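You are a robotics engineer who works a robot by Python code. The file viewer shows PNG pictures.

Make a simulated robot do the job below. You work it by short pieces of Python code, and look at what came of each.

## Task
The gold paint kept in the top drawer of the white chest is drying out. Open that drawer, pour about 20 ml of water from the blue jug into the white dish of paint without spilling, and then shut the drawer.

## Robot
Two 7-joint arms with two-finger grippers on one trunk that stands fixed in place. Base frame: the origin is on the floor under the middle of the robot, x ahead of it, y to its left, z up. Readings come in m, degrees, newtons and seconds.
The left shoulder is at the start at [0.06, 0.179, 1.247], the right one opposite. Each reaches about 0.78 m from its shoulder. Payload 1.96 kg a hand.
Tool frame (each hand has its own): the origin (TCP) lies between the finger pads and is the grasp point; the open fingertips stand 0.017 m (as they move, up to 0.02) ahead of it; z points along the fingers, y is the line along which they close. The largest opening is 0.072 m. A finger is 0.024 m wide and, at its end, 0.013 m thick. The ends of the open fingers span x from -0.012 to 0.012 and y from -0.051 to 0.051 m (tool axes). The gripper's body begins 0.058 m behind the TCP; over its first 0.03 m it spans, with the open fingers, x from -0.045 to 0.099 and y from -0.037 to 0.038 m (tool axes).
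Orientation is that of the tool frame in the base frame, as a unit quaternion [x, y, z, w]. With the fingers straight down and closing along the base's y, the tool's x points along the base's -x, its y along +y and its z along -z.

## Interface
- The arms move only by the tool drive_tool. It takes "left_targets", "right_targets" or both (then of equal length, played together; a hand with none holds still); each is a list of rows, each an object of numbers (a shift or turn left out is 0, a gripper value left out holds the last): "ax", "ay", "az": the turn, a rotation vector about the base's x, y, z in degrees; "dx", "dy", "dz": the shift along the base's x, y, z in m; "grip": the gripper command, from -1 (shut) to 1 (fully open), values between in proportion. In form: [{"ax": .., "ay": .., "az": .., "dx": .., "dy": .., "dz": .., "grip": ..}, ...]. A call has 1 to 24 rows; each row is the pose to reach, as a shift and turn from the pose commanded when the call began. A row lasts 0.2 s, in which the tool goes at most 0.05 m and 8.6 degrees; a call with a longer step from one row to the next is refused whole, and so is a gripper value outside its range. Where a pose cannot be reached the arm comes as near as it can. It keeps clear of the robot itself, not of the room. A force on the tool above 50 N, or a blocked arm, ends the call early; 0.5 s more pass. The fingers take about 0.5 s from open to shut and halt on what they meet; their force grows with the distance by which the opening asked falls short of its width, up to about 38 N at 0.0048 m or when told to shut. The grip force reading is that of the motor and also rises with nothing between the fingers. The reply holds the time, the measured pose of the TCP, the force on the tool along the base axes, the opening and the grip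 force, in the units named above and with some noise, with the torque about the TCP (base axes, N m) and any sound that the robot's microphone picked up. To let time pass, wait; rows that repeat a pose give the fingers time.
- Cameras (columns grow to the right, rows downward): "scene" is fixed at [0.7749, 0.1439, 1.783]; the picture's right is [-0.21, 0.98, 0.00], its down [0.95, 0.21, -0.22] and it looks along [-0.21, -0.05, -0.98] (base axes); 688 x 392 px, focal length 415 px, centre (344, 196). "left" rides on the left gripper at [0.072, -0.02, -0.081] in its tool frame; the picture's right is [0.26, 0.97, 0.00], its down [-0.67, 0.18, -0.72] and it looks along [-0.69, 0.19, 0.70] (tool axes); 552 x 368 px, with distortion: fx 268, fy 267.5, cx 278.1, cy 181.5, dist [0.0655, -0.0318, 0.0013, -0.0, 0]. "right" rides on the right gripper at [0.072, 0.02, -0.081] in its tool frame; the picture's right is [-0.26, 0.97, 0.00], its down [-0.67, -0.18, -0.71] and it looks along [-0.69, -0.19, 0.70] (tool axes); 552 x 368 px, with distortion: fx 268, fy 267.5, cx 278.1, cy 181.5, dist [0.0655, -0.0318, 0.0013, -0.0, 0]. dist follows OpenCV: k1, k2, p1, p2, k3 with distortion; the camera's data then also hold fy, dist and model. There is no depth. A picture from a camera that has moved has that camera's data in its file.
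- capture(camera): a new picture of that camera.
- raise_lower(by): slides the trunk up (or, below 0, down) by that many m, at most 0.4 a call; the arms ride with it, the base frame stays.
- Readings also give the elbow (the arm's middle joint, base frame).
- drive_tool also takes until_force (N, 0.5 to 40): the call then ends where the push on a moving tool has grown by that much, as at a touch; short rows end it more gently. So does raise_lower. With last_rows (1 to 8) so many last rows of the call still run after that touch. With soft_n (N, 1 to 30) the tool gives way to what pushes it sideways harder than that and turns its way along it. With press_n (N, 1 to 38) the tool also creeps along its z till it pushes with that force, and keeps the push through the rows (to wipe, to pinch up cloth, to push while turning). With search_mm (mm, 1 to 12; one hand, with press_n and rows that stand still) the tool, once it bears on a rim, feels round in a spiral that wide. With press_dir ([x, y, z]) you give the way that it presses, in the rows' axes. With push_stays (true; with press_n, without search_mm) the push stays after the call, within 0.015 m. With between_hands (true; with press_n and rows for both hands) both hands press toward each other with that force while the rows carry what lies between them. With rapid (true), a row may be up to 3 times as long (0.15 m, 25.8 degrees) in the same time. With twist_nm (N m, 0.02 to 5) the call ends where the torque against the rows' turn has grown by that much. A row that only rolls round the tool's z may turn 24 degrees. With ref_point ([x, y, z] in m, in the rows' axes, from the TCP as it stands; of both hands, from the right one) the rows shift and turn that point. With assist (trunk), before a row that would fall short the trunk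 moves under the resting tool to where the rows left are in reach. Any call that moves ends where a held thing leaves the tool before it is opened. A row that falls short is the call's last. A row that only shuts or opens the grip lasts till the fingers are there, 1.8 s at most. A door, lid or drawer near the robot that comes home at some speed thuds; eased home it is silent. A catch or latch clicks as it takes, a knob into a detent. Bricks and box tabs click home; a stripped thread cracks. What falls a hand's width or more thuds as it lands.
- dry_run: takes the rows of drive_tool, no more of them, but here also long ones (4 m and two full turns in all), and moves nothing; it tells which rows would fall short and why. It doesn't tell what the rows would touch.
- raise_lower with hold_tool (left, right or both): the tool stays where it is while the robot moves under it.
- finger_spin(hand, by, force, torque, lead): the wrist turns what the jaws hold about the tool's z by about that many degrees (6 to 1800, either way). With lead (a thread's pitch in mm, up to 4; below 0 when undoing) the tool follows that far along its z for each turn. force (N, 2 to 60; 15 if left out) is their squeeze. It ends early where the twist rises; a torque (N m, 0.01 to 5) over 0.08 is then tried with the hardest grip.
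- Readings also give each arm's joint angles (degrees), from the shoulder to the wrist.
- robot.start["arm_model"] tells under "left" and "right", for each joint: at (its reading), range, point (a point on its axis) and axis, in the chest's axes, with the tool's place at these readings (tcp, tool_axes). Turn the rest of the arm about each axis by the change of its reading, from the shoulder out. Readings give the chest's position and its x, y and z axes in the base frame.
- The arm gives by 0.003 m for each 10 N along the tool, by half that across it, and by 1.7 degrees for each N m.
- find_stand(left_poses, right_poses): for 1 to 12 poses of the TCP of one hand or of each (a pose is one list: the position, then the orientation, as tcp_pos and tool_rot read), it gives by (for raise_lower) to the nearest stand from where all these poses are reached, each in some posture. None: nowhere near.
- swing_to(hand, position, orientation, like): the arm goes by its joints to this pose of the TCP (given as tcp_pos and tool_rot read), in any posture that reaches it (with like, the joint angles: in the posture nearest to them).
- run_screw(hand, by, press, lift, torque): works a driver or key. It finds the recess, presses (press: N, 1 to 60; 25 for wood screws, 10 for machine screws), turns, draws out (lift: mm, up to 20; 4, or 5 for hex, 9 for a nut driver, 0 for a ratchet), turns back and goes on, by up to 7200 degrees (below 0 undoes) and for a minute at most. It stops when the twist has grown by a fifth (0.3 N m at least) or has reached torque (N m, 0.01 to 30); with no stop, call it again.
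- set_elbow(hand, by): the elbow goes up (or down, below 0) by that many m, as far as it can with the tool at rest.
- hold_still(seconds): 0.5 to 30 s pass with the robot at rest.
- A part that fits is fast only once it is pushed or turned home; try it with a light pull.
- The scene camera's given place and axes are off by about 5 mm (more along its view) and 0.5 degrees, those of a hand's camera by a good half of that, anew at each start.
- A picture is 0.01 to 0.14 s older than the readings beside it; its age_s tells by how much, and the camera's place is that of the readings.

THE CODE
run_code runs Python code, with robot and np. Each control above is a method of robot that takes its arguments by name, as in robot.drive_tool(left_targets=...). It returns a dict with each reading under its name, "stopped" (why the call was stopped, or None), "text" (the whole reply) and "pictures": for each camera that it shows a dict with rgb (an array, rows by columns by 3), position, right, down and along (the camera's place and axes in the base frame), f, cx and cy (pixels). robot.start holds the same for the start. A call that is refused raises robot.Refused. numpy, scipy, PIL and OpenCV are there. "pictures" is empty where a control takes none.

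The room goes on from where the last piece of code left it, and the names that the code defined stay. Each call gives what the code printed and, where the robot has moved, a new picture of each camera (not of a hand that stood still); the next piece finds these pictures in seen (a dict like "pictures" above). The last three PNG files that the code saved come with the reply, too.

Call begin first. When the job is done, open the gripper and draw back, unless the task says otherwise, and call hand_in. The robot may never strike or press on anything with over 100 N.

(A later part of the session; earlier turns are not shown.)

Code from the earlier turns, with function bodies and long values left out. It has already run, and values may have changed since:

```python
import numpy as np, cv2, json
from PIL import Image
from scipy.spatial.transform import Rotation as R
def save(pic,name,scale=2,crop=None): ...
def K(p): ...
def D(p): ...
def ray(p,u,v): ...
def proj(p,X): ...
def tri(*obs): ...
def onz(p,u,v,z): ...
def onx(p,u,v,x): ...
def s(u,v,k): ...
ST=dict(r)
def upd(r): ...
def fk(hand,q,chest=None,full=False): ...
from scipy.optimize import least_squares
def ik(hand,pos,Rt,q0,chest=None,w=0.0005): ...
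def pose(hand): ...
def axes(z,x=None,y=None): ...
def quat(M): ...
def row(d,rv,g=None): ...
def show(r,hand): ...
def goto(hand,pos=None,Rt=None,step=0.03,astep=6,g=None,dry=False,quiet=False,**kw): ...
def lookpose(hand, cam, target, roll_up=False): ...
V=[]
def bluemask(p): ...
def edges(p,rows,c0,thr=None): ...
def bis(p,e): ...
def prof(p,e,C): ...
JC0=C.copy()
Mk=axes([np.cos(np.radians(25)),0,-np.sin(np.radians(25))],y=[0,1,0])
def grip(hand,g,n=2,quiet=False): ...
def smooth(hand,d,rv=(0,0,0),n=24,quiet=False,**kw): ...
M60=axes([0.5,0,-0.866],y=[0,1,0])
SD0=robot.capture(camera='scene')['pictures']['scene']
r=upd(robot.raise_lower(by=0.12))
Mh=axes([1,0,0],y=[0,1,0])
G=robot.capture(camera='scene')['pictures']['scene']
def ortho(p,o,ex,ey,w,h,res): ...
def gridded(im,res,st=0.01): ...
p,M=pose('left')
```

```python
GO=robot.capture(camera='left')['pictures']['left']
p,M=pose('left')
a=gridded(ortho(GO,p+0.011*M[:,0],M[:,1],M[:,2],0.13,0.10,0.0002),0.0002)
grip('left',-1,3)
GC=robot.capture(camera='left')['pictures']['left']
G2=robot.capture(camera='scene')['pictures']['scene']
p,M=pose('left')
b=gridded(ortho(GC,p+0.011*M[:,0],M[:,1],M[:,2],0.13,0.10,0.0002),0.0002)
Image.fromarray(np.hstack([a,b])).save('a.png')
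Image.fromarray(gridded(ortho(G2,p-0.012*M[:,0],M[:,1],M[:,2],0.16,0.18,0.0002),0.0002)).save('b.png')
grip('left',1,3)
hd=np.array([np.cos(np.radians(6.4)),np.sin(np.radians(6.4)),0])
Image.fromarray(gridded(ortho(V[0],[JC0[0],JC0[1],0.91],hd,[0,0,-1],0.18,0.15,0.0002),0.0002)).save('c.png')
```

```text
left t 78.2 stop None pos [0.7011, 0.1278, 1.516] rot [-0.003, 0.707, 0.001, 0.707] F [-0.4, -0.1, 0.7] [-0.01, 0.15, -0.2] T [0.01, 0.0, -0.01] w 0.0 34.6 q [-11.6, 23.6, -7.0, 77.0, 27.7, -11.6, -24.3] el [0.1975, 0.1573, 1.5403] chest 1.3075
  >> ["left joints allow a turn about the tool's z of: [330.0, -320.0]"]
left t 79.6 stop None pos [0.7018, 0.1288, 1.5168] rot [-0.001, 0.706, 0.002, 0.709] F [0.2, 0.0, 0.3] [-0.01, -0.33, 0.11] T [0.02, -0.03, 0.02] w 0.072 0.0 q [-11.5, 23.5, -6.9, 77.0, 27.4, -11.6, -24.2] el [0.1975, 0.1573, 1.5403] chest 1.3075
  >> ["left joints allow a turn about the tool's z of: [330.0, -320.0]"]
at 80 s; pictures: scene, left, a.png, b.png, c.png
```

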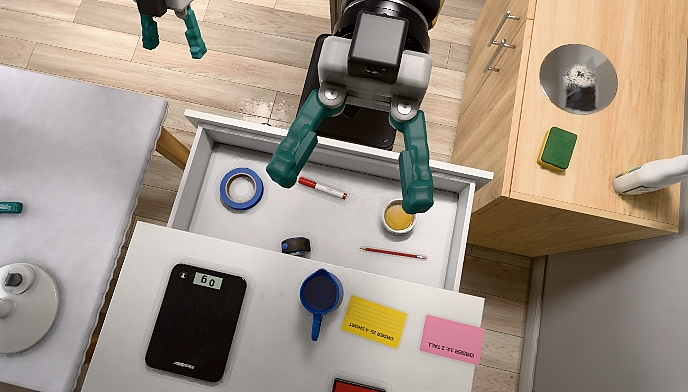

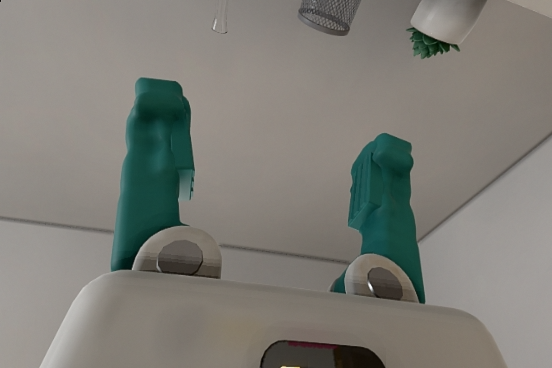

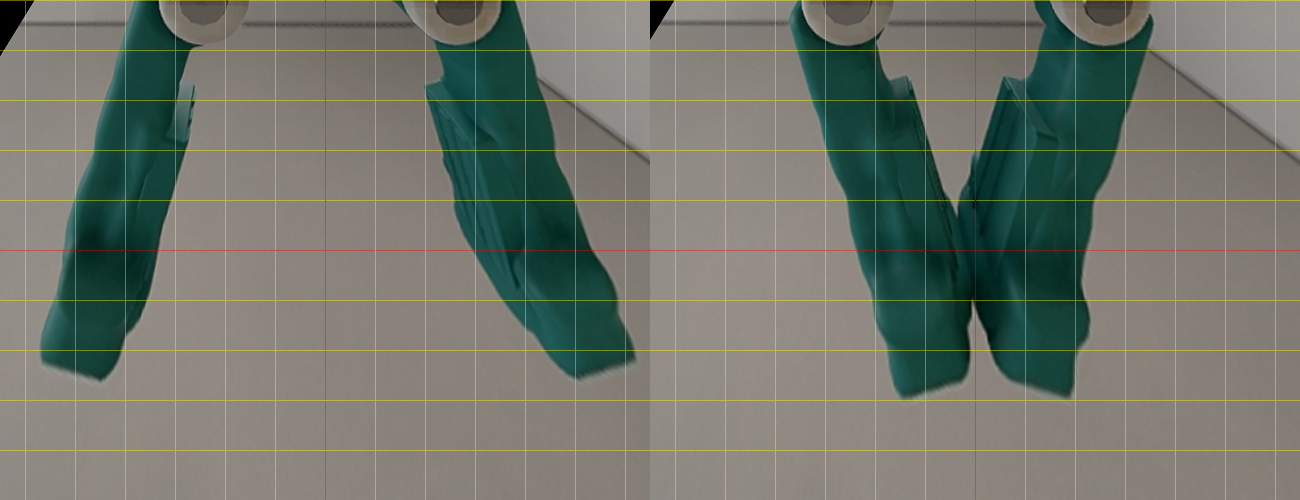

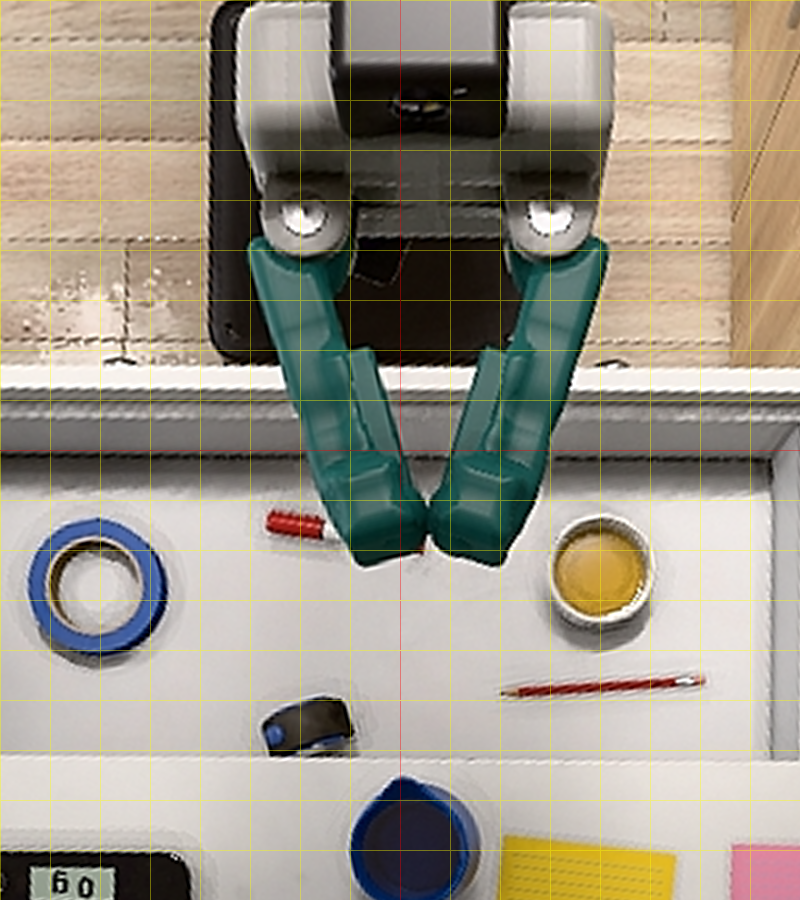

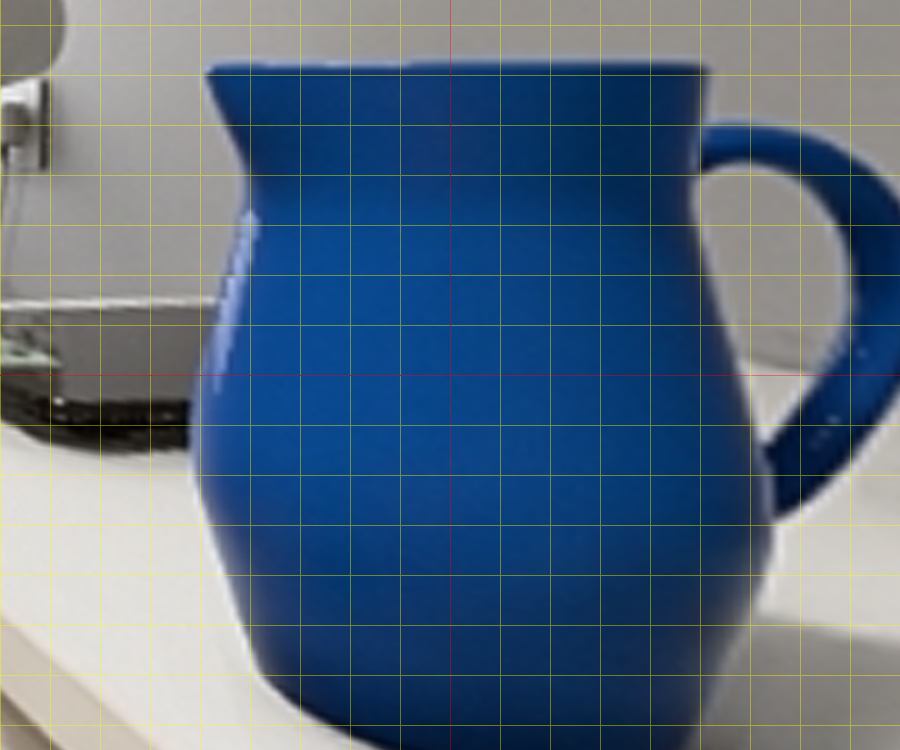

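```python
def Mz(psi,pitch):
    return R.from_euler('z',psi,degrees=True).as_matrix()@axes([np.cos(np.radians(pitch)),0,-np.sin(np.radians(pitch))],y=[0,1,0])
def dirv(a): return np.array([np.cos(np.radians(a)),np.sin(np.radians(a)),0])
def neckpose(Cc,psi,back=0.020,pitch=15,z=0.951):
    return np.array([Cc[0],Cc[1],z])-back*dirv(psi),Mz(psi,pitch)
for ch in(0.94,1.0,1.05):
  print('chest',ch)
  for Cc,psi in((JC0,25),(JC0,20),(JC0,15),((0.785,0.08),-10),((0.775,0.07),-40),((0.775,0.07),-45),((0.775,0.07),-50)):
    p,M=neckpose(Cc,psi)
    for q0 in([0,70,0,30,0,0,0],):
        q,e1,e2=ik('left',p,M,q0,chest=[0.0018,0.0019,ch]);pts=fk('left',q,[0.0018,0.0019,ch],True)[2]
        print(psi,np.round(q),round(e1,4),round(e2,1),'wrist dist',round(np.linalg.norm(pts[5]-pts[1]),4),'elbow',pts[3])
```

```text
chest 0.94
25 [ -8.  73.  41.  27.  67. -51. -98.] 0.0 0.0 wrist dist 0.5833 elbow [0.3201 0.1199 0.9935]
20 [ -4.  66.  33.  39.  71. -44. -91.] 0.0 0.0 wrist dist 0.5722 elbow [0.316  0.1402 1.024 ]
15 [ -3.  61.  27.  47.  72. -37. -87.] 0.0 0.0 wrist dist 0.5628 elbow [0.31   0.1495 1.0435]
-10 [-2. 50.  8. 63. -5. -8. -2.] 0.0 0.0 wrist dist 0.5338 elbow [0.2883 0.1648 1.0879]
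-40 [ -9.  62. -28.  46. -73. -49.  85.] 0.0 0.0 wrist dist 0.5641 elbow [0.3116 0.1548 1.0412]
-45 [ -7.  68. -34.  35. -71. -56.  90.] 0.0 0.0 wrist dist 0.5765 elbow [0.3214 0.1652 1.0146]
-50 [  0.  78. -33.  14. -76. -59. 100.] 0.0019 0.4 wrist dist 0.5871 elbow [0.3299 0.1998 0.9678]
chest 1.0
25 [-31.  81. -57.  31. -17.  31.  80.] 0.0 0.0 wrist dist 0.5803 elbow [0.3053 0.0643 1.0249]
20 [-37.  81. -67.  42.  -0.  19.  71.] 0.0 0.0 wrist dist 0.5692 elbow [0.2944 0.0444 1.03  ]
15 [-39.  80. -68.  49.  14.  10.  56.] 0.0 0.0 wrist dist 0.5597 elbow [0.2889 0.0367 1.0359]
-10 [ -3.  56.   7.  64.  -6. -15.  -1.] 0.0 0.0 wrist dist 0.5305 elbow [0.3014 0.1622 1.1249]
-40 [ 26.  81.  71.  48.  -1.  22. -74.] 0.0 0.0 wrist dist 0.561 elbow [0.315  0.2689 1.0316]
-45 [ 21.  80.  62.  38.  13.  33. -82.] 0.0 0.0 wrist dist 0.5735 elbow [0.3212 0.2494 1.0306]
-50 [  9.  85.  44.  14.  31.  50. -83.] 0.0001 0.0 wrist dist 0.5871 elbow [0.3312 0.2003 1.0002]
chest 1.05
25 [-30.  87. -58.  28. -20.  30.  87.] 0.0 0.0 wrist dist 0.5826 elbow [0.3087 0.0692 1.0457]
20 [ -8.  75.  24.  40.  63. -42. -73.] 0.0 0.0 wrist dist 0.5715 elbow [0.3249 0.1305 1.0886]
15 [ -8.  71.  14.  47.  63. -35. -65.] 0.0 0.0 wrist dist 0.562 elbow [0.3215 0.1324 1.109 ]
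-10 [ -4.  62.   6.  63.  -6. -20.  -0.] 0.0 0.0 wrist dist 0.5329 elbow [0.3128 0.1596 1.149 ]
-40 [ 26.  88.  74.  46.  -2.  21. -80.] 0.0 0.0 wrist dist 0.5633 elbow [0.3172 0.2681 1.0491]
-45 [ 21.  87.  64.  36.  14.  32. -89.] 0.0 0.0 wrist dist 0.5757 elbow [0.3237 0.2464 1.0517]
-50 [ 10.  90.  47.  14.  31.  48. -89.] 0.0015 0.3 wrist dist 0.5871 elbow [0.3302 0.1999 1.027 ]
at 80 s; pictures: none, as the robot has not moved
```

```python
p,M=neckpose(JC0,20,back=0.11)
goto('left',p+[0,0,0.29],M)
r=upd(robot.raise_lower(by=1.04-ST['chest position'][2]));show(r,'left')
goto('left',p,M)
p,M=neckpose(JC0,20,back=0.055)
print(goto('left',p,M,dry=True))
goto('left',p,M,step=0.012)
c=robot.capture(camera='left')['pictures']['left']
PROF=np.array([[0,0.0345],[0.014,0.0392],[0.027,0.0435],[0.038,0.046],[0.047,0.0466],[0.056,0.045],[0.07,0.0422],[0.085,0.0387],[0.1,0.036],[0.104,0.036],[0.124,0.0383]])
ZT=0.847
def overlay(c,Cc,k=2,Rj=np.eye(3),z0=None):
    im=cv2.resize(np.ascontiguousarray(c['rgb']),None,fx=k,fy=k,interpolation=cv2.INTER_CUBIC)
    a=np.linspace(0,2*np.pi,90)
    for h,rr in PROF[[0,4,8,10]]:
        X=np.c_[rr*np.cos(a),rr*np.sin(a),0*a+h]@Rj.T+[Cc[0],Cc[1],ZT if z0 is None else z0]
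        uv=(proj(c,X)+.5)*k-.5
        cv2.polylines(im,[np.round(uv*16).astype(np.int32)],False,(255,255,0),1,cv2.LINE_AA,4)
    return im
Image.fromarray(overlay(c,JC0)).save('a.png')
```

```text
left t 82.2 stop None pos [0.6853, 0.0546, 1.2404] rot [-0.139, 0.781, 0.105, 0.599] F [-0.4, 0.0, 0.0] None T [0.06, 0.0, 0.0] w 0.072 0.0 q [-31.5, 49.3, -13.3, 80.7, 74.8, -38.5, -45.4] el [0.255, 0.0649, 1.4605] chest 1.3083
  >> ["left joints allow a turn about the tool's z of: [130.0, -230.0]"]
left t 86.1 stop None pos [0.6857, 0.0545, 0.9732] rot [-0.139, 0.782, 0.105, 0.598] F [-0.2, -0.3, 0.3] None T [-0.02, 0.01, -0.01] w 0.072 0.1 q [-32.0, 49.4, -14.1, 80.6, 75.2, -38.1, -45.3] el [0.2574, 0.0647, 1.1913] chest 1.0402
left t 86.8 stop None pos [0.692, 0.0533, 0.951] rot [-0.138, 0.781, 0.105, 0.6] F [0.0, -0.3, 0.1] None T [-0.01, -0.02, -0.01] w 0.072 0.1 q [-31.4, 53.6, -13.9, 77.8, 74.0, -38.4, -43.1] el [0.2656, 0.0623, 1.1733] chest 1.0401
  >> ["left joints allow a turn about the tool's z of: [130.0, -280.0]"]
every row is in reach
left t 88.3 stop None pos [0.7459, 0.0728, 0.9492] rot [-0.138, 0.782, 0.104, 0.599] F [0.4, 0.6, 0.3] None T [-0.02, 0.0, 0.05] w 0.072 0.1 q [-24.4, 62.8, -12.0, 59.6, 81.1, -33.7, -55.2] el [0.2955, 0.0814, 1.1364] chest 1.0401
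  >> ["left joints allow a turn about the tool's z of: [110.0, -230.0]"]
at 88 s; pictures: scene, right, left, a.png
```

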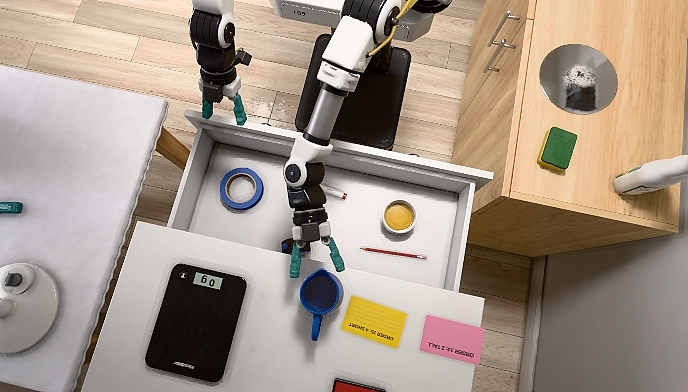

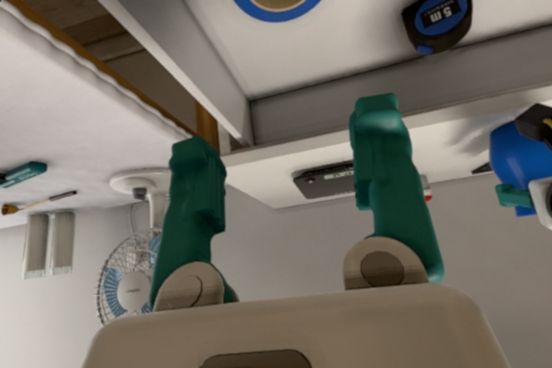

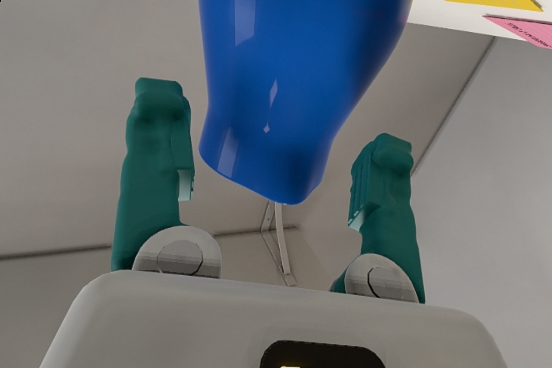

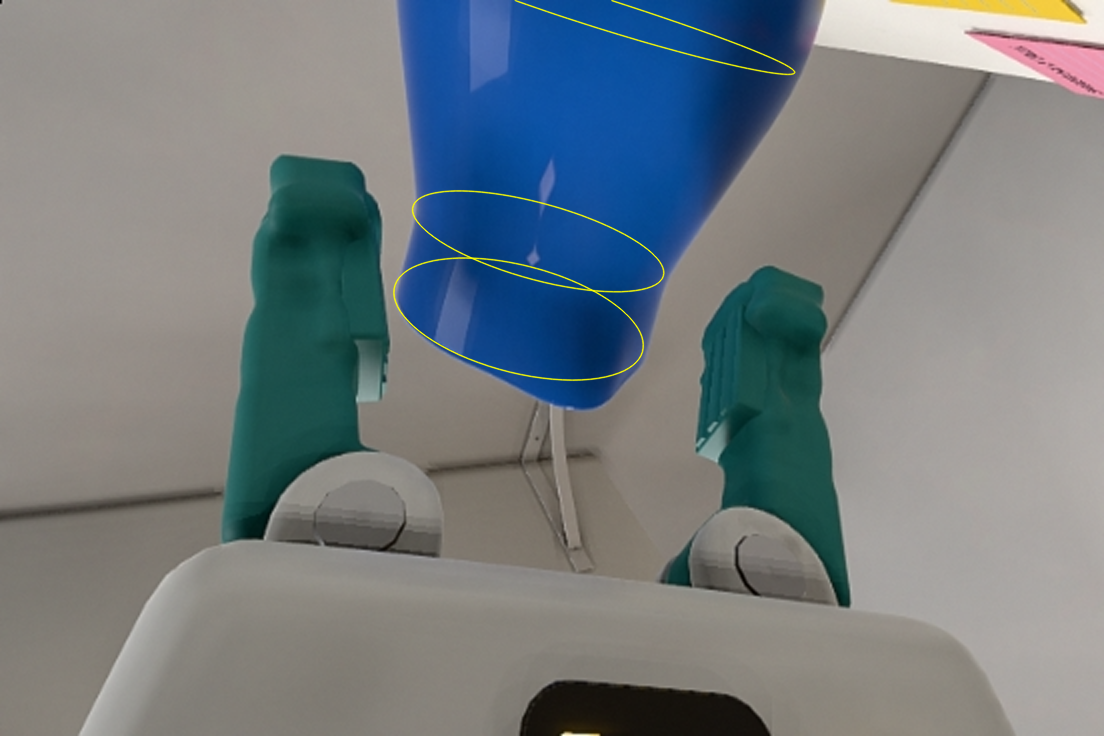

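```python
p,M=neckpose(JC0,20,back=0.023)
goto('left',p,M,step=0.004,until_force=2.5)
r=upd(robot.hold_still(seconds=1));show(r,'left')
c=robot.capture(camera='left')['pictures']['left']
Image.fromarray(overlay(c,JC0)).save('a.png')
def scene_top(name,Cc=(0.78,0.07),z=0.96,w=0.26):
    c=robot.capture(camera='scene')['pictures']['scene']
    im=ortho(c,[Cc[0],Cc[1],z],[0,1,0],[1,0,0],w,w,0.0003)
    if name: Image.fromarray(im).save(name)
    return c,im
_=scene_top('b.png')
p,M=pose('left');print('jug axis in tool',M.T@(np.r_[JC0,0.949]-p))
```

```text
left t 90.4 stop None pos [0.7746, 0.0846, 0.9528] rot [-0.137, 0.781, 0.108, 0.6] F [-0.3, -0.2, 0.2] None T [-0.03, 0.02, 0.0] w 0.072 0.0 q [-19.5, 70.0, -8.4, 45.0, 87.7, -32.6, -67.7] el [0.3111, 0.0958, 1.1012] chest 1.0401
  >> ["left joints allow a turn about the tool's z of: [100.0, -240.0]"]
left t 91.4 stop None pos [0.7748, 0.0845, 0.9527] rot [-0.137, 0.781, 0.108, 0.6] F [-0.1, -0.2, -0.4] [-0.11, -0.11, -0.05] T [0.03, 0.05, 0.04] w 0.072 0.1 q [-19.5, 70.1, -8.4, 44.8, 87.7, -32.6, -67.7] el [0.3111, 0.0958, 1.1012] chest 1.0401
jug axis in tool [-0.0023 -0.0009  0.0229]
at 91 s; pictures: scene, left, a.png, b.png
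```

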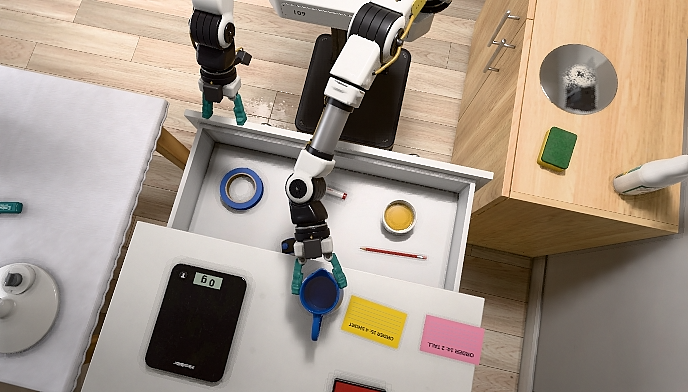

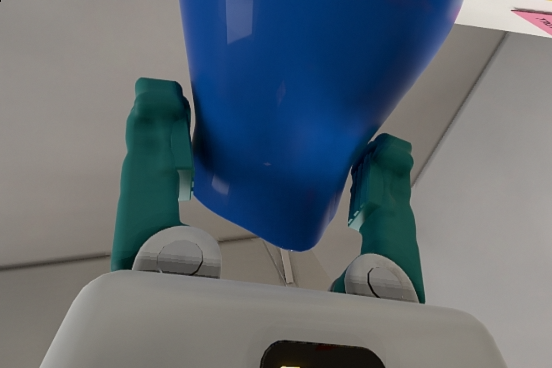

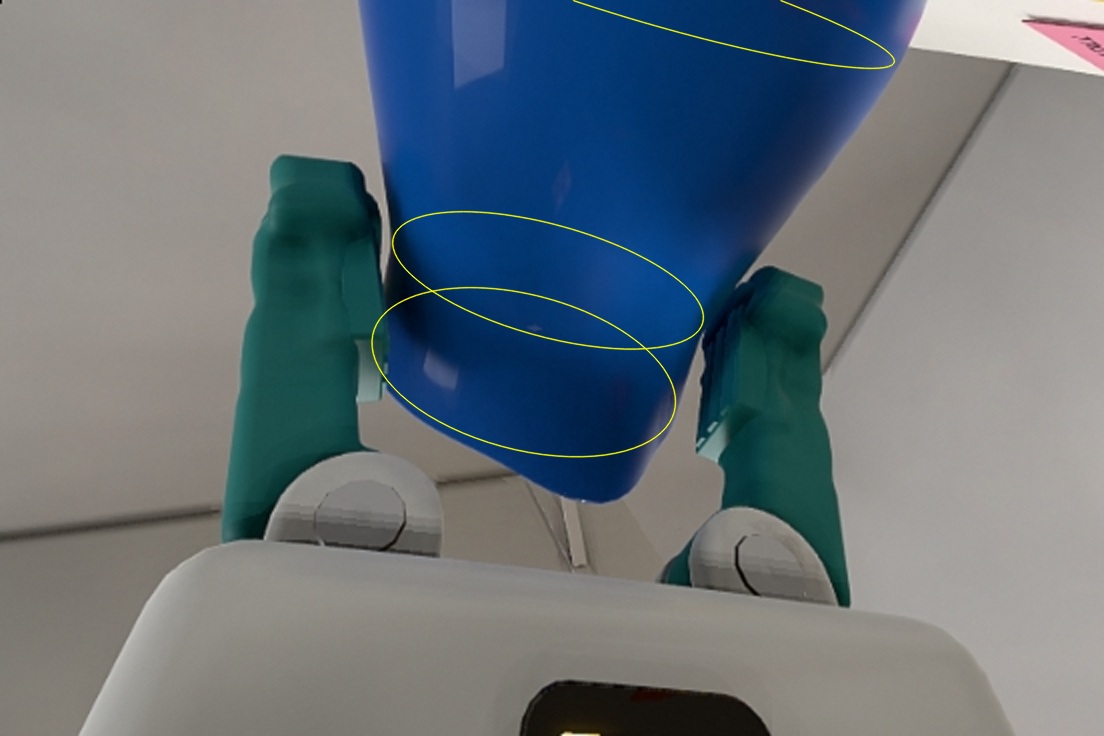

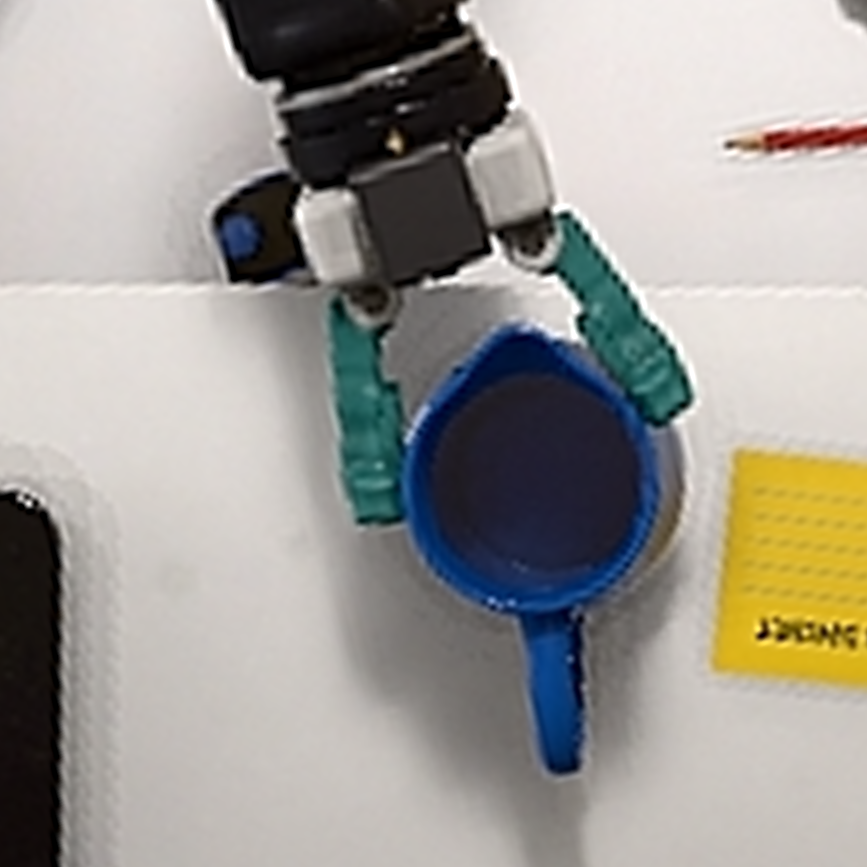

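```python
smooth('left',0.003*dirv(20)+[0,0.0,-0.001],n=3)
grip('left',0.87,4)
r=upd(robot.hold_still(seconds=3));show(r,'left')
c=robot.capture(camera='left')['pictures']['left']
Image.fromarray(overlay(c,JC0)).save('a.png')
```

```text
left t 92.5 stop None pos [0.7787, 0.0859, 0.9509] rot [-0.137, 0.781, 0.109, 0.6] F [-1.1, 0.5, 1.4] None T [0.08, 0.01, 0.01] w 0.072 0.1 q [-18.9, 71.7, -7.6, 42.1, 88.7, -32.8, -69.7] el [0.3123, 0.0978, 1.0932] chest 1.0401
  >> ["left joints allow a turn about the tool's z of: [100.0, -240.0]"]
left t 93.8 stop None pos [0.7788, 0.0861, 0.9508] rot [-0.137, 0.779, 0.11, 0.602] F [-1.3, -0.6, -0.1] [-1.21, 0.23, 0.57] T [-0.04, 0.02, -0.02] w 0.0711 22.7 q [-19.0, 71.8, -7.9, 42.1, 88.3, -32.9, -69.2] el [0.3123, 0.0978, 1.0932] chest 1.0401
  >> ["left joints allow a turn about the tool's z of: [100.0, -240.0]"]
left t 96.8 stop None pos [0.7788, 0.0861, 0.9508] rot [-0.137, 0.779, 0.11, 0.602] F [-1.3, -1.3, 0.4] [-1.49, -0.29, 0.24] T [-0.03, 0.01, -0.01] w 0.0711 22.4 q [-19.0, 71.8, -7.9, 42.1, 88.3, -32.9, -69.2] el [0.3123, 0.0978, 1.0932] chest 1.0401
at 97 s; pictures: scene, left, a.png
```

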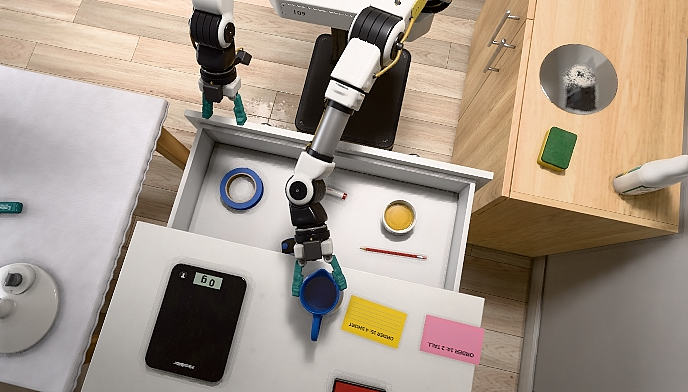

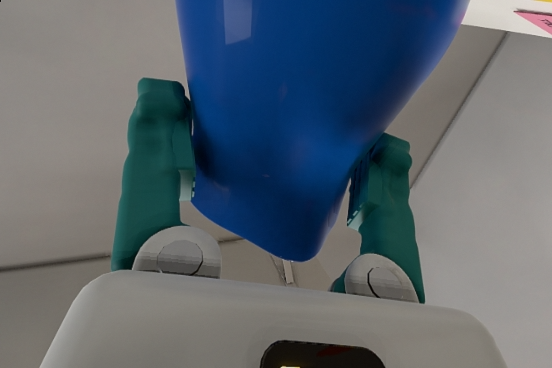

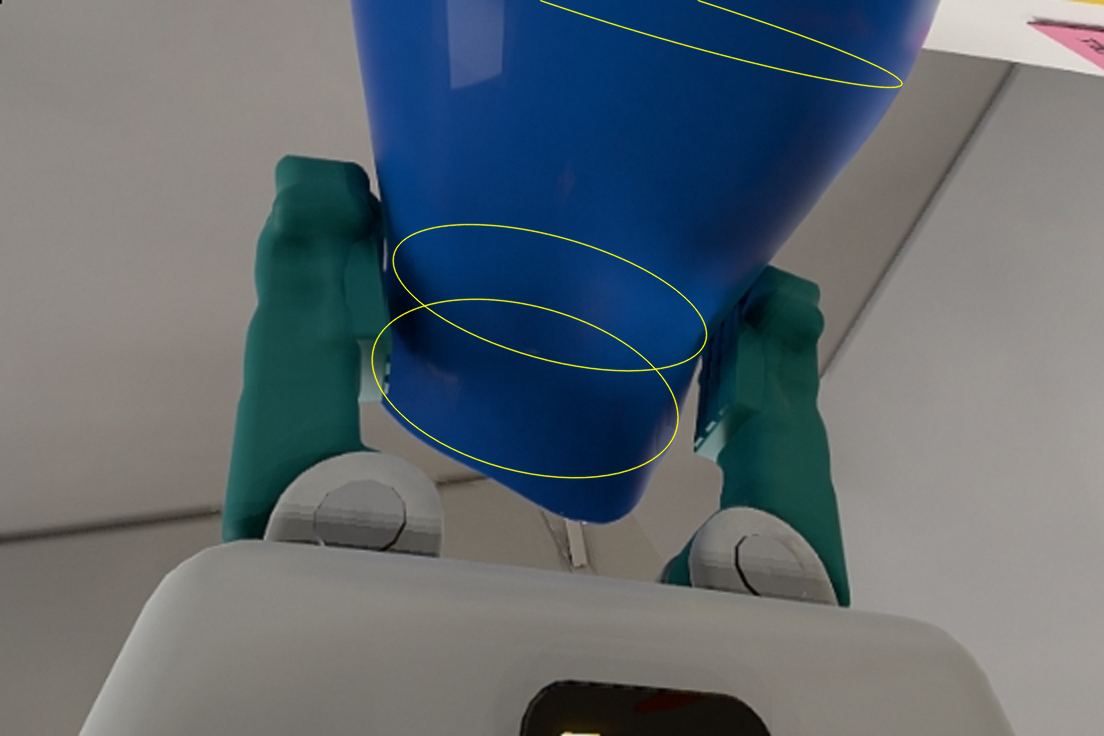

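```python
def turn_jug(hand,axis_tool,dpsi,shift,n=12,dry=False):
    p,M=pose(hand);ref=M@axis_tool
    ss=[(1-np.cos(np.pi*k/n))/2 for k in range(1,n+1)]
    rows=[]
    for a in ss:
        Rz=R.from_euler('z',dpsi*a,degrees=True).as_matrix()
        rows.append(row(np.array(shift)*a+ref-Rz@ref,[0,0,dpsi*a]))
    if dry: return robot.dry_run(**{hand+'_targets':rows})['text']
    r=upd(robot.drive_tool(**{hand+'_targets':rows+[rows[-1]]*3}));show(r,hand)
    return r
p,M=pose('left');AX=M.T@(np.r_[JC0,0.949]-p);print(AX)
print(turn_jug('left',AX,-65,[-0.018,-0.02,0],n=20,dry=True))
turn_jug('left',AX,-20,[-0.008,-0.004,0])
p,M=pose('left');Cn=p+M@AX;print(Cn)
c=robot.capture(camera='left')['pictures']['left']
Image.fromarray(overlay(c,Cn)).save('a.png')
```

```text
[-0.0029 -0.001   0.0183]
every row is in reach
left t 99.9 stop None pos [0.7672, 0.0874, 0.951] rot [-0.002, 0.793, 0.001, 0.609] F [0.8, -0.9, 0.3] [1.31, -0.38, 0.18] T [-0.15, -0.01, 0.0] w 0.071 21.0 q [-12.1, 60.3, -3.8, 63.3, 27.8, -20.1, -20.4] el [0.3038, 0.1245, 1.1438] chest 1.0401
  >> ["left joints allow a turn about the tool's z of: [330.0, -310.0]"]
[0.7856 0.0864 0.9491]
at 100 s; pictures: scene, left, a.png
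```

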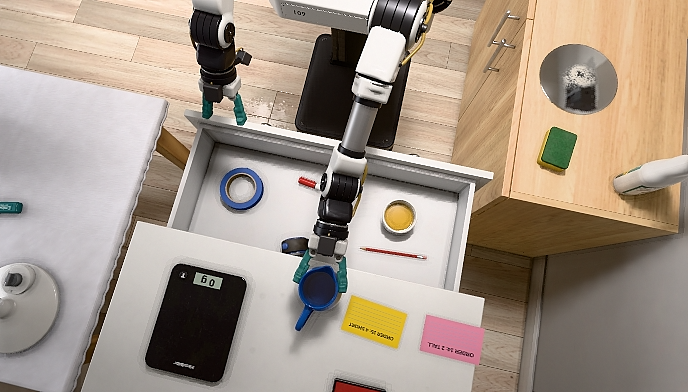

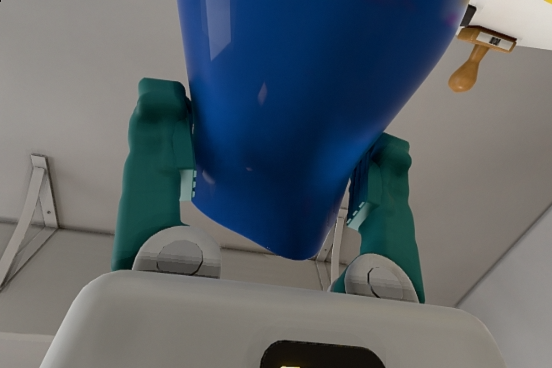

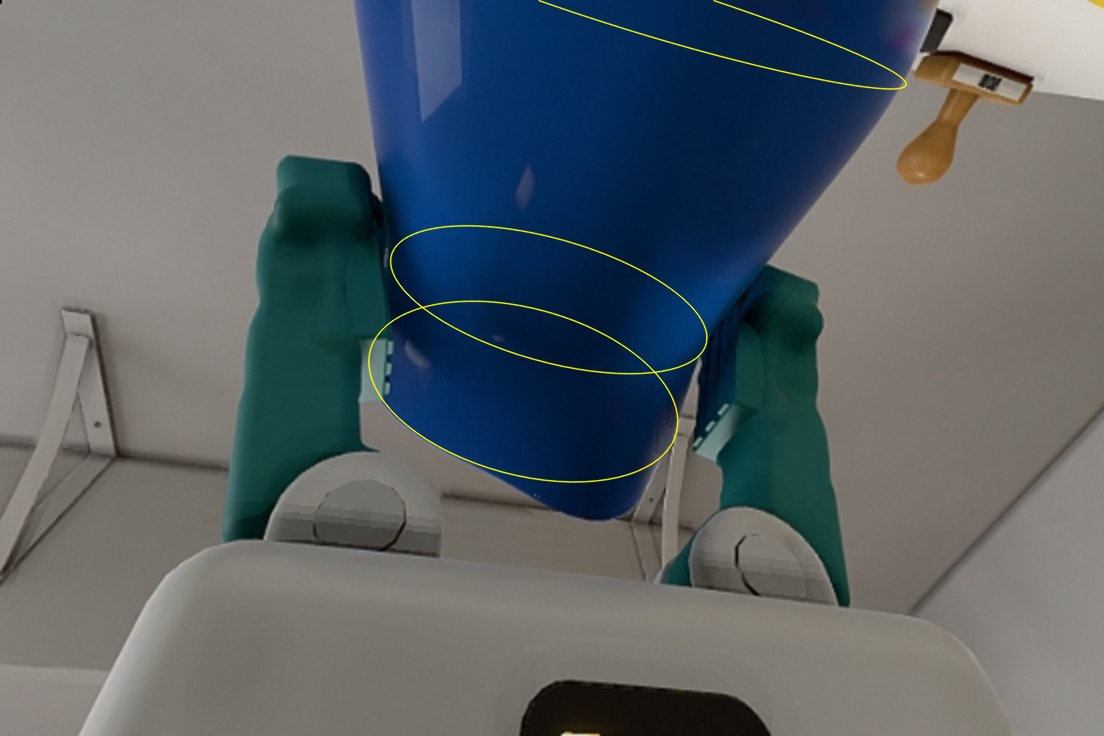

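```python
print(turn_jug('left',AX,-47,[-0.009,-0.02,0],n=20,dry=True))
turn_jug('left',AX,-24,[-0.007,-0.01,0])
turn_jug('left',AX,-23,[-0.002,-0.01,0])
p,M=pose('left');Cn=p+M@AX;print(Cn)
c=robot.capture(camera='left')['pictures']['left']
Image.fromarray(overlay(c,Cn)).save('a.png')
_=scene_top('b.png')
```

```text
every row is in reach
left t 103.0 stop None pos [0.7636, 0.0848, 0.9518] rot [0.161, 0.774, -0.125, 0.599] F [2.3, -1.2, 1.6] [1.46, -1.64, 1.29] T [-0.19, 0.01, 0.06] w 0.0705 19.8 q [21.4, 70.6, 46.6, 61.8, -50.6, -10.0, 1.7] el [0.3145, 0.2488, 1.109] chest 1.0401
  >> ["left joints allow a turn about the tool's z of: [300.0, -360.0]"]
left t 106.1 stop None pos [0.7663, 0.0814, 0.9519] rot [0.317, 0.726, -0.245, 0.559] F [0.4, 2.0, 0.9] [-0.46, 2.27, 1.58] T [0.0, -0.05, 0.02] w 0.0698 18.3 q [15.7, 101.3, 120.6, 26.2, -56.8, 43.6, -70.1] el [0.3257, 0.2239, 1.0051] chest 1.0401
  >> ["left joints allow a turn about the tool's z of: [100.0, -250.0]"]
[0.7781 0.0672 0.95  ]
at 106 s; pictures: scene, left, a.png, b.png
```

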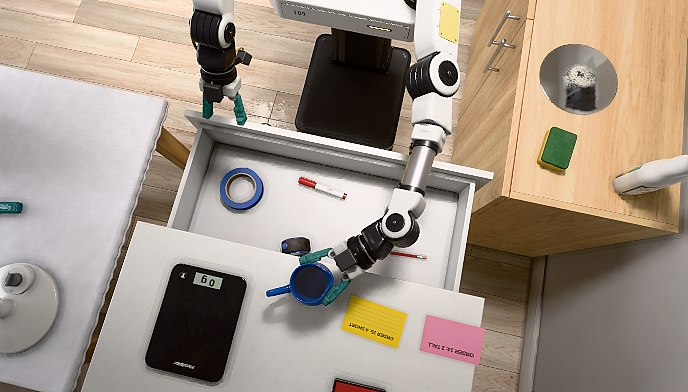

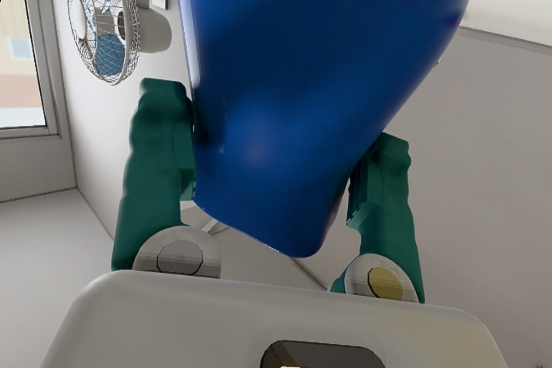

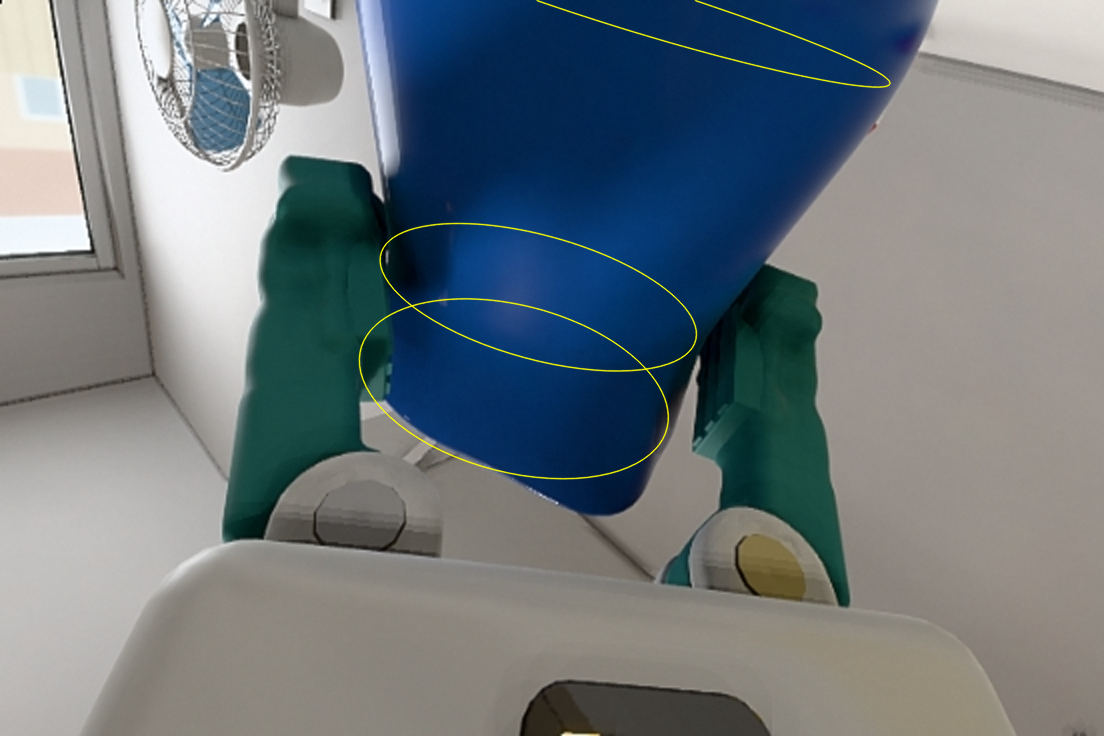

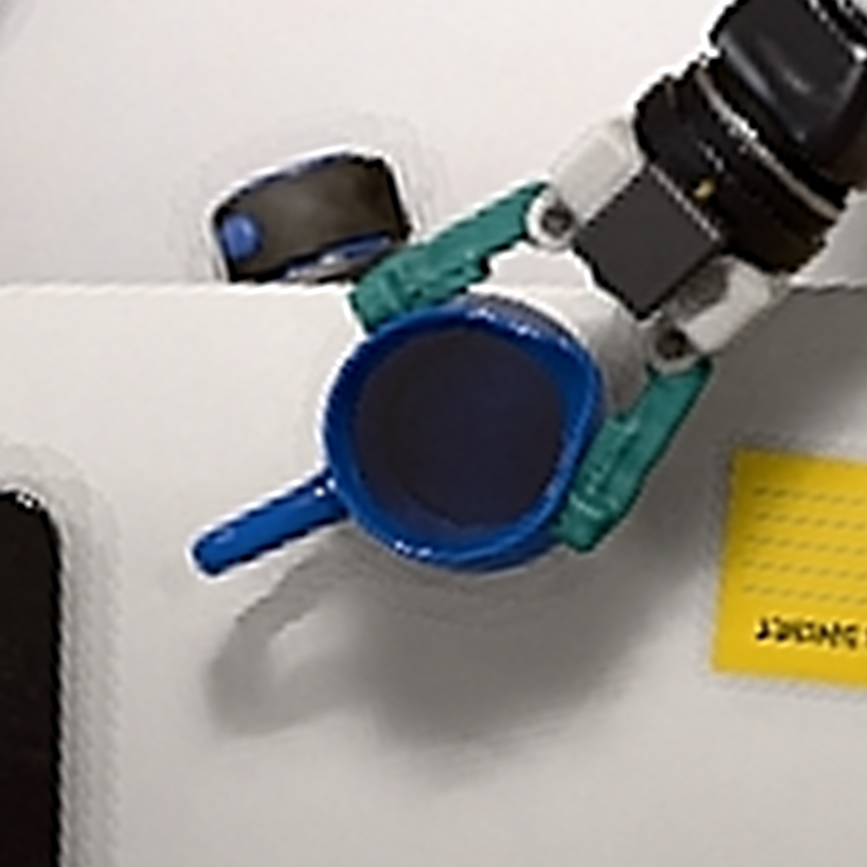

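```python
grip('left',1,3)
smooth('left',-0.06*dirv(-47),n=10)
p,M=neckpose(Cn,5,back=0.075,z=0.946)
print(goto('left',p,M,dry=True))
goto('left',p,M,step=0.015,astep=4)
robot.hold_still(seconds=0.5)
c=robot.capture(camera='left')['pictures']['left']
def sil_points(c):
    im=c['rgb'].astype(float);Rr_,Gg,Bb=im[...,0],im[...,1],im[...,2]
    m=((Bb-Rr_>14)&(Bb-Gg>10)).astype(np.uint8)
    m=cv2.morphologyEx(m,cv2.MORPH_CLOSE,np.ones((3,3),np.uint8))
    n,lab,st,_=cv2.connectedComponentsWithStats(m);k=1+st[1:,4].argmax()
    m=(lab==k).astype(np.uint8)
    cs,_=cv2.findContours(m,cv2.RETR_EXTERNAL,cv2.CHAIN_APPROX_NONE);ct=cs[0][:,0].astype(float)
    ms=cv2.GaussianBlur(m.astype(np.float32),(0,0),2);gy,gx=np.gradient(ms)
    from scipy.ndimage import map_coordinates as mc
    out=[]
    H,W=m.shape
    for u,v in ct[::2]:
        if u<6 or v<6 or u>W-7 or v>H-7: continue
        nn=-np.array([gx[int(v),int(u)],gy[int(v),int(u)]]);nn/=np.linalg.norm(nn)+1e-9
        t=np.arange(-4,5.01,0.25);xs=u+t*nn[0];ys=v+t*nn[1]
        rr=mc(Rr_,[ys,xs],order=1);gg=mc(Gg,[ys,xs],order=1)
        if gg[-1]-rr[-1]>15 or rr[-1]<60: continue
        g=np.gradient(rr+gg);g=np.clip(g,0,None)**2
        if g.sum()<1e-6: continue
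        k=g.argmax();w=g*(np.abs(t-t[k])<=1.5);tt=(w*t).sum()/w.sum()
        out.append((u+tt*nn[0],v+tt*nn[1]))
    return np.array(out)
def rays(c,uv):
    xy=cv2.undistortPoints(np.array(uv,float).reshape(-1,1,2),K(c),D(c))[:,0]
    d=xy[:,:1]*np.array(c['right'])+xy[:,1:]*np.array(c['down'])+np.array(c['along'])
    return np.array(c['position']),d/np.linalg.norm(d,axis=1,keepdims=True)
def sil_res(o,d,base,Rj):
    o=Rj.T@(o-base);d=d@Rj
    t0=((np.array([0,0,0.06])-o)@d.T)
    t=t0[:,None]+np.linspace(-0.09,0.09,181)[None]
    X=o+t[...,None]*d[:,None]
    rho=np.hypot(X[...,0],X[...,1]);h=X[...,2]
    a=rho-np.interp(h,PROF[:,0],PROF[:,1]);b=np.maximum(-h,h-PROF[-1,0])
    sd=np.where((a>0)&(b>0),np.hypot(a,b),np.maximum(a,b))
    return sd.min(1)
def fit_jug(cs,C0,free=(0,1),z0=None,rv0=(0,0,0)):
    ob=[rays(c,sil_points(c)) for c in cs]
    x0=np.r_[C0[0],C0[1],ZT if z0 is None else z0,np.radians(rv0)*0.1];free=list(free)
    def f(y):
        x=x0.copy();x[free]=y;Rj=R.from_rotvec(x[3:]*10).as_matrix()
        return np.concatenate([sil_res(o,d,x[:3],Rj) for o,d in ob])*1000
    y=x0[free]
    for fs in(2,0.5):
        y=least_squares(f,y,loss='cauchy',f_scale=fs,x_scale=0.001,diff_step=None).x
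    x=x0.copy();x[free]=y;e=f(y)
    print('fit',x[:3],'rv',np.degrees(x[3:]*10),'n',len(e),'med',np.median(np.abs(e)))
    return x[:3],R.from_rotvec(x[3:]*10).as_matrix()
fit_jug(V,JC0);fit_jug(V,JC0,(0,1,2,3,4))
C1,_=fit_jug([c],Cn)
Image.fromarray(overlay(c,C1)).save('a.png')
_=scene_top('b.png')
```

```text
left t 107.5 stop None pos [0.7664, 0.0815, 0.9507] rot [0.316, 0.726, -0.244, 0.559] F [-0.4, 0.3, 0.1] [0.19, -0.09, 0.31] T [-0.01, -0.01, -0.03] w 0.0721 0.1 q [16.6, 101.7, 120.0, 28.2, -57.3, 43.0, -68.9] el [0.3258, 0.2268, 1.0035] chest 1.0401
  >> ["left joints allow a turn about the tool's z of: [100.0, -250.0]"]
left t 110.1 stop None pos [0.7261, 0.1237, 0.9516] rot [0.315, 0.726, -0.245, 0.56] F [-0.2, 0.6, 0.6] None T [0.01, -0.01, 0.0] w 0.0721 0.0 q [36.5, 107.1, 111.9, 56.6, -61.5, 39.0, -56.9] el [0.289, 0.3103, 0.9751] chest 1.0401
  >> ["left joints allow a turn about the tool's z of: [120.0, -280.0]"]
every row is in reach
left t 113.5 stop None pos [0.702, 0.0626, 0.9472] rot [-0.034, 0.793, 0.03, 0.607] F [0.3, -0.2, -0.5] None T [-0.01, -0.01, -0.03] w 0.0721 0.1 q [25.0, 75.0, 66.9, 84.1, -157.1, 55.1, 104.5] el [0.3114, 0.2589, 1.097] chest 1.0401
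  >> ["left joints allow a turn about the tool's z of: [360.0, -70.0]"]
fit [0.7958 0.0917 0.847 ] rv [0. 0. 0.] n 598 med 0.7843158637318044
fit [0.7949 0.092  0.848 ] rv [0.2314 0.7463 0.    ] n 598 med 0.5123100886215253
fit [0.7813 0.0677 0.847 ] rv [0. 0. 0.] n 224 med 0.1945296721606385
at 114 s; pictures: scene, left, a.png, b.png
```

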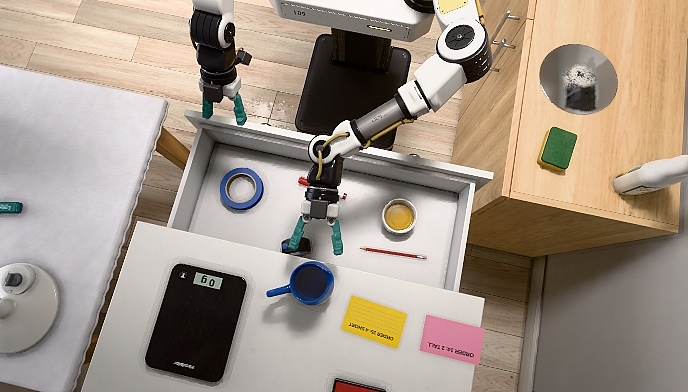

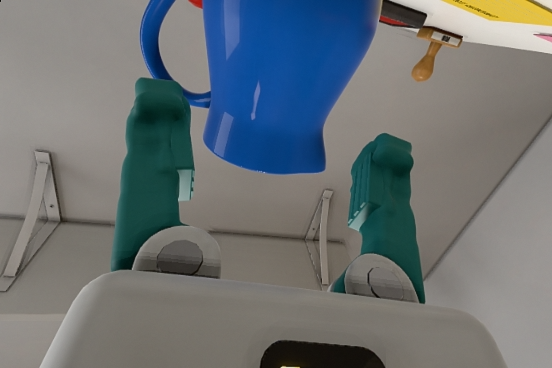

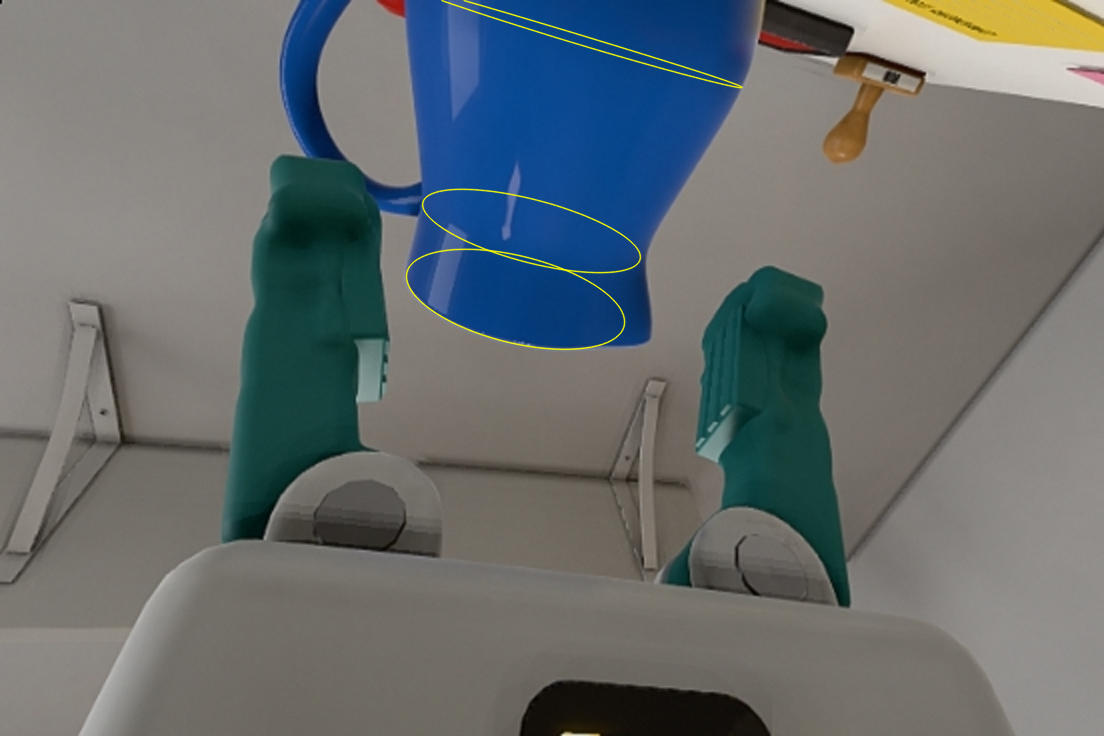

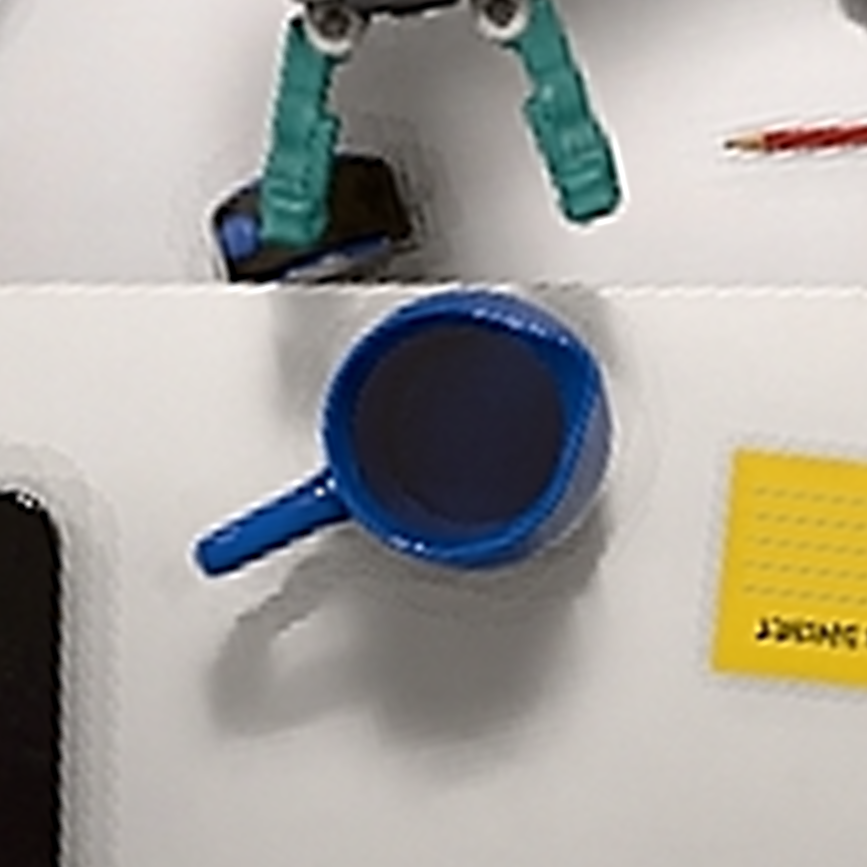

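```python
p,M=neckpose(C1,5,back=0.027,z=0.9465);p+=0.0005*dirv(95)
print(goto('left',p,M,dry=True))
goto('left',p-0.012*dirv(5),M,step=0.01)
goto('left',p,M,step=0.003,until_force=2)
r=upd(robot.hold_still(seconds=1));show(r,'left')
c=robot.capture(camera='left')['pictures']['left']
C1b,_=fit_jug([c],C1)
Image.fromarray(overlay(c,C1)).save('a.png')
_=scene_top('b.png')
p,M=pose('left');print('jug axis in tool',M.T@(np.r_[C1b[:2],0.944]-p))
```

```text
every row is in reach
left t 115.4 stop None pos [0.7427, 0.0631, 0.9453] rot [-0.034, 0.794, 0.024, 0.607] F [1.0, 1.0, -0.4] None T [0.0, 0.0, -0.02] w 0.0721 0.1 q [16.5, 73.0, 57.4, 69.9, -151.6, 45.0, 107.1] el [0.3229, 0.2267, 1.1042] chest 1.039
  >> ["left joints allow a turn about the tool's z of: [360.0, -80.0]"]
left t 116.7 stop None pos [0.7531, 0.0659, 0.9447] rot [-0.036, 0.791, 0.027, 0.611] F [0.5, -0.1, 0.1] None T [-0.01, 0.02, 0.01] w 0.0721 0.0 q [11.8, 71.0, 49.1, 65.3, -148.8, 41.4, 111.9] el [0.3207, 0.2064, 1.109] chest 1.0418
  >> ["left joints allow a turn about the tool's z of: [360.0, -80.0]"]
left t 117.7 stop None pos [0.7527, 0.0658, 0.9447] rot [-0.036, 0.791, 0.027, 0.611] F [0.3, 0.0, 0.7] [-0.13, 0.32, 0.01] T [0.02, -0.05, 0.0] w 0.0721 0.0 q [11.8, 71.0, 49.2, 65.4, -148.8, 41.5, 111.9] el [0.3207, 0.2064, 1.109] chest 1.0418
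fit [0.7788 0.0659 0.847 ] rv [0. 0. 0.] n 211 med 0.24032846392806756
jug axis in tool [-0.0059 -0.0022  0.0253]
at 118 s; pictures: scene, left, a.png, b.png
```

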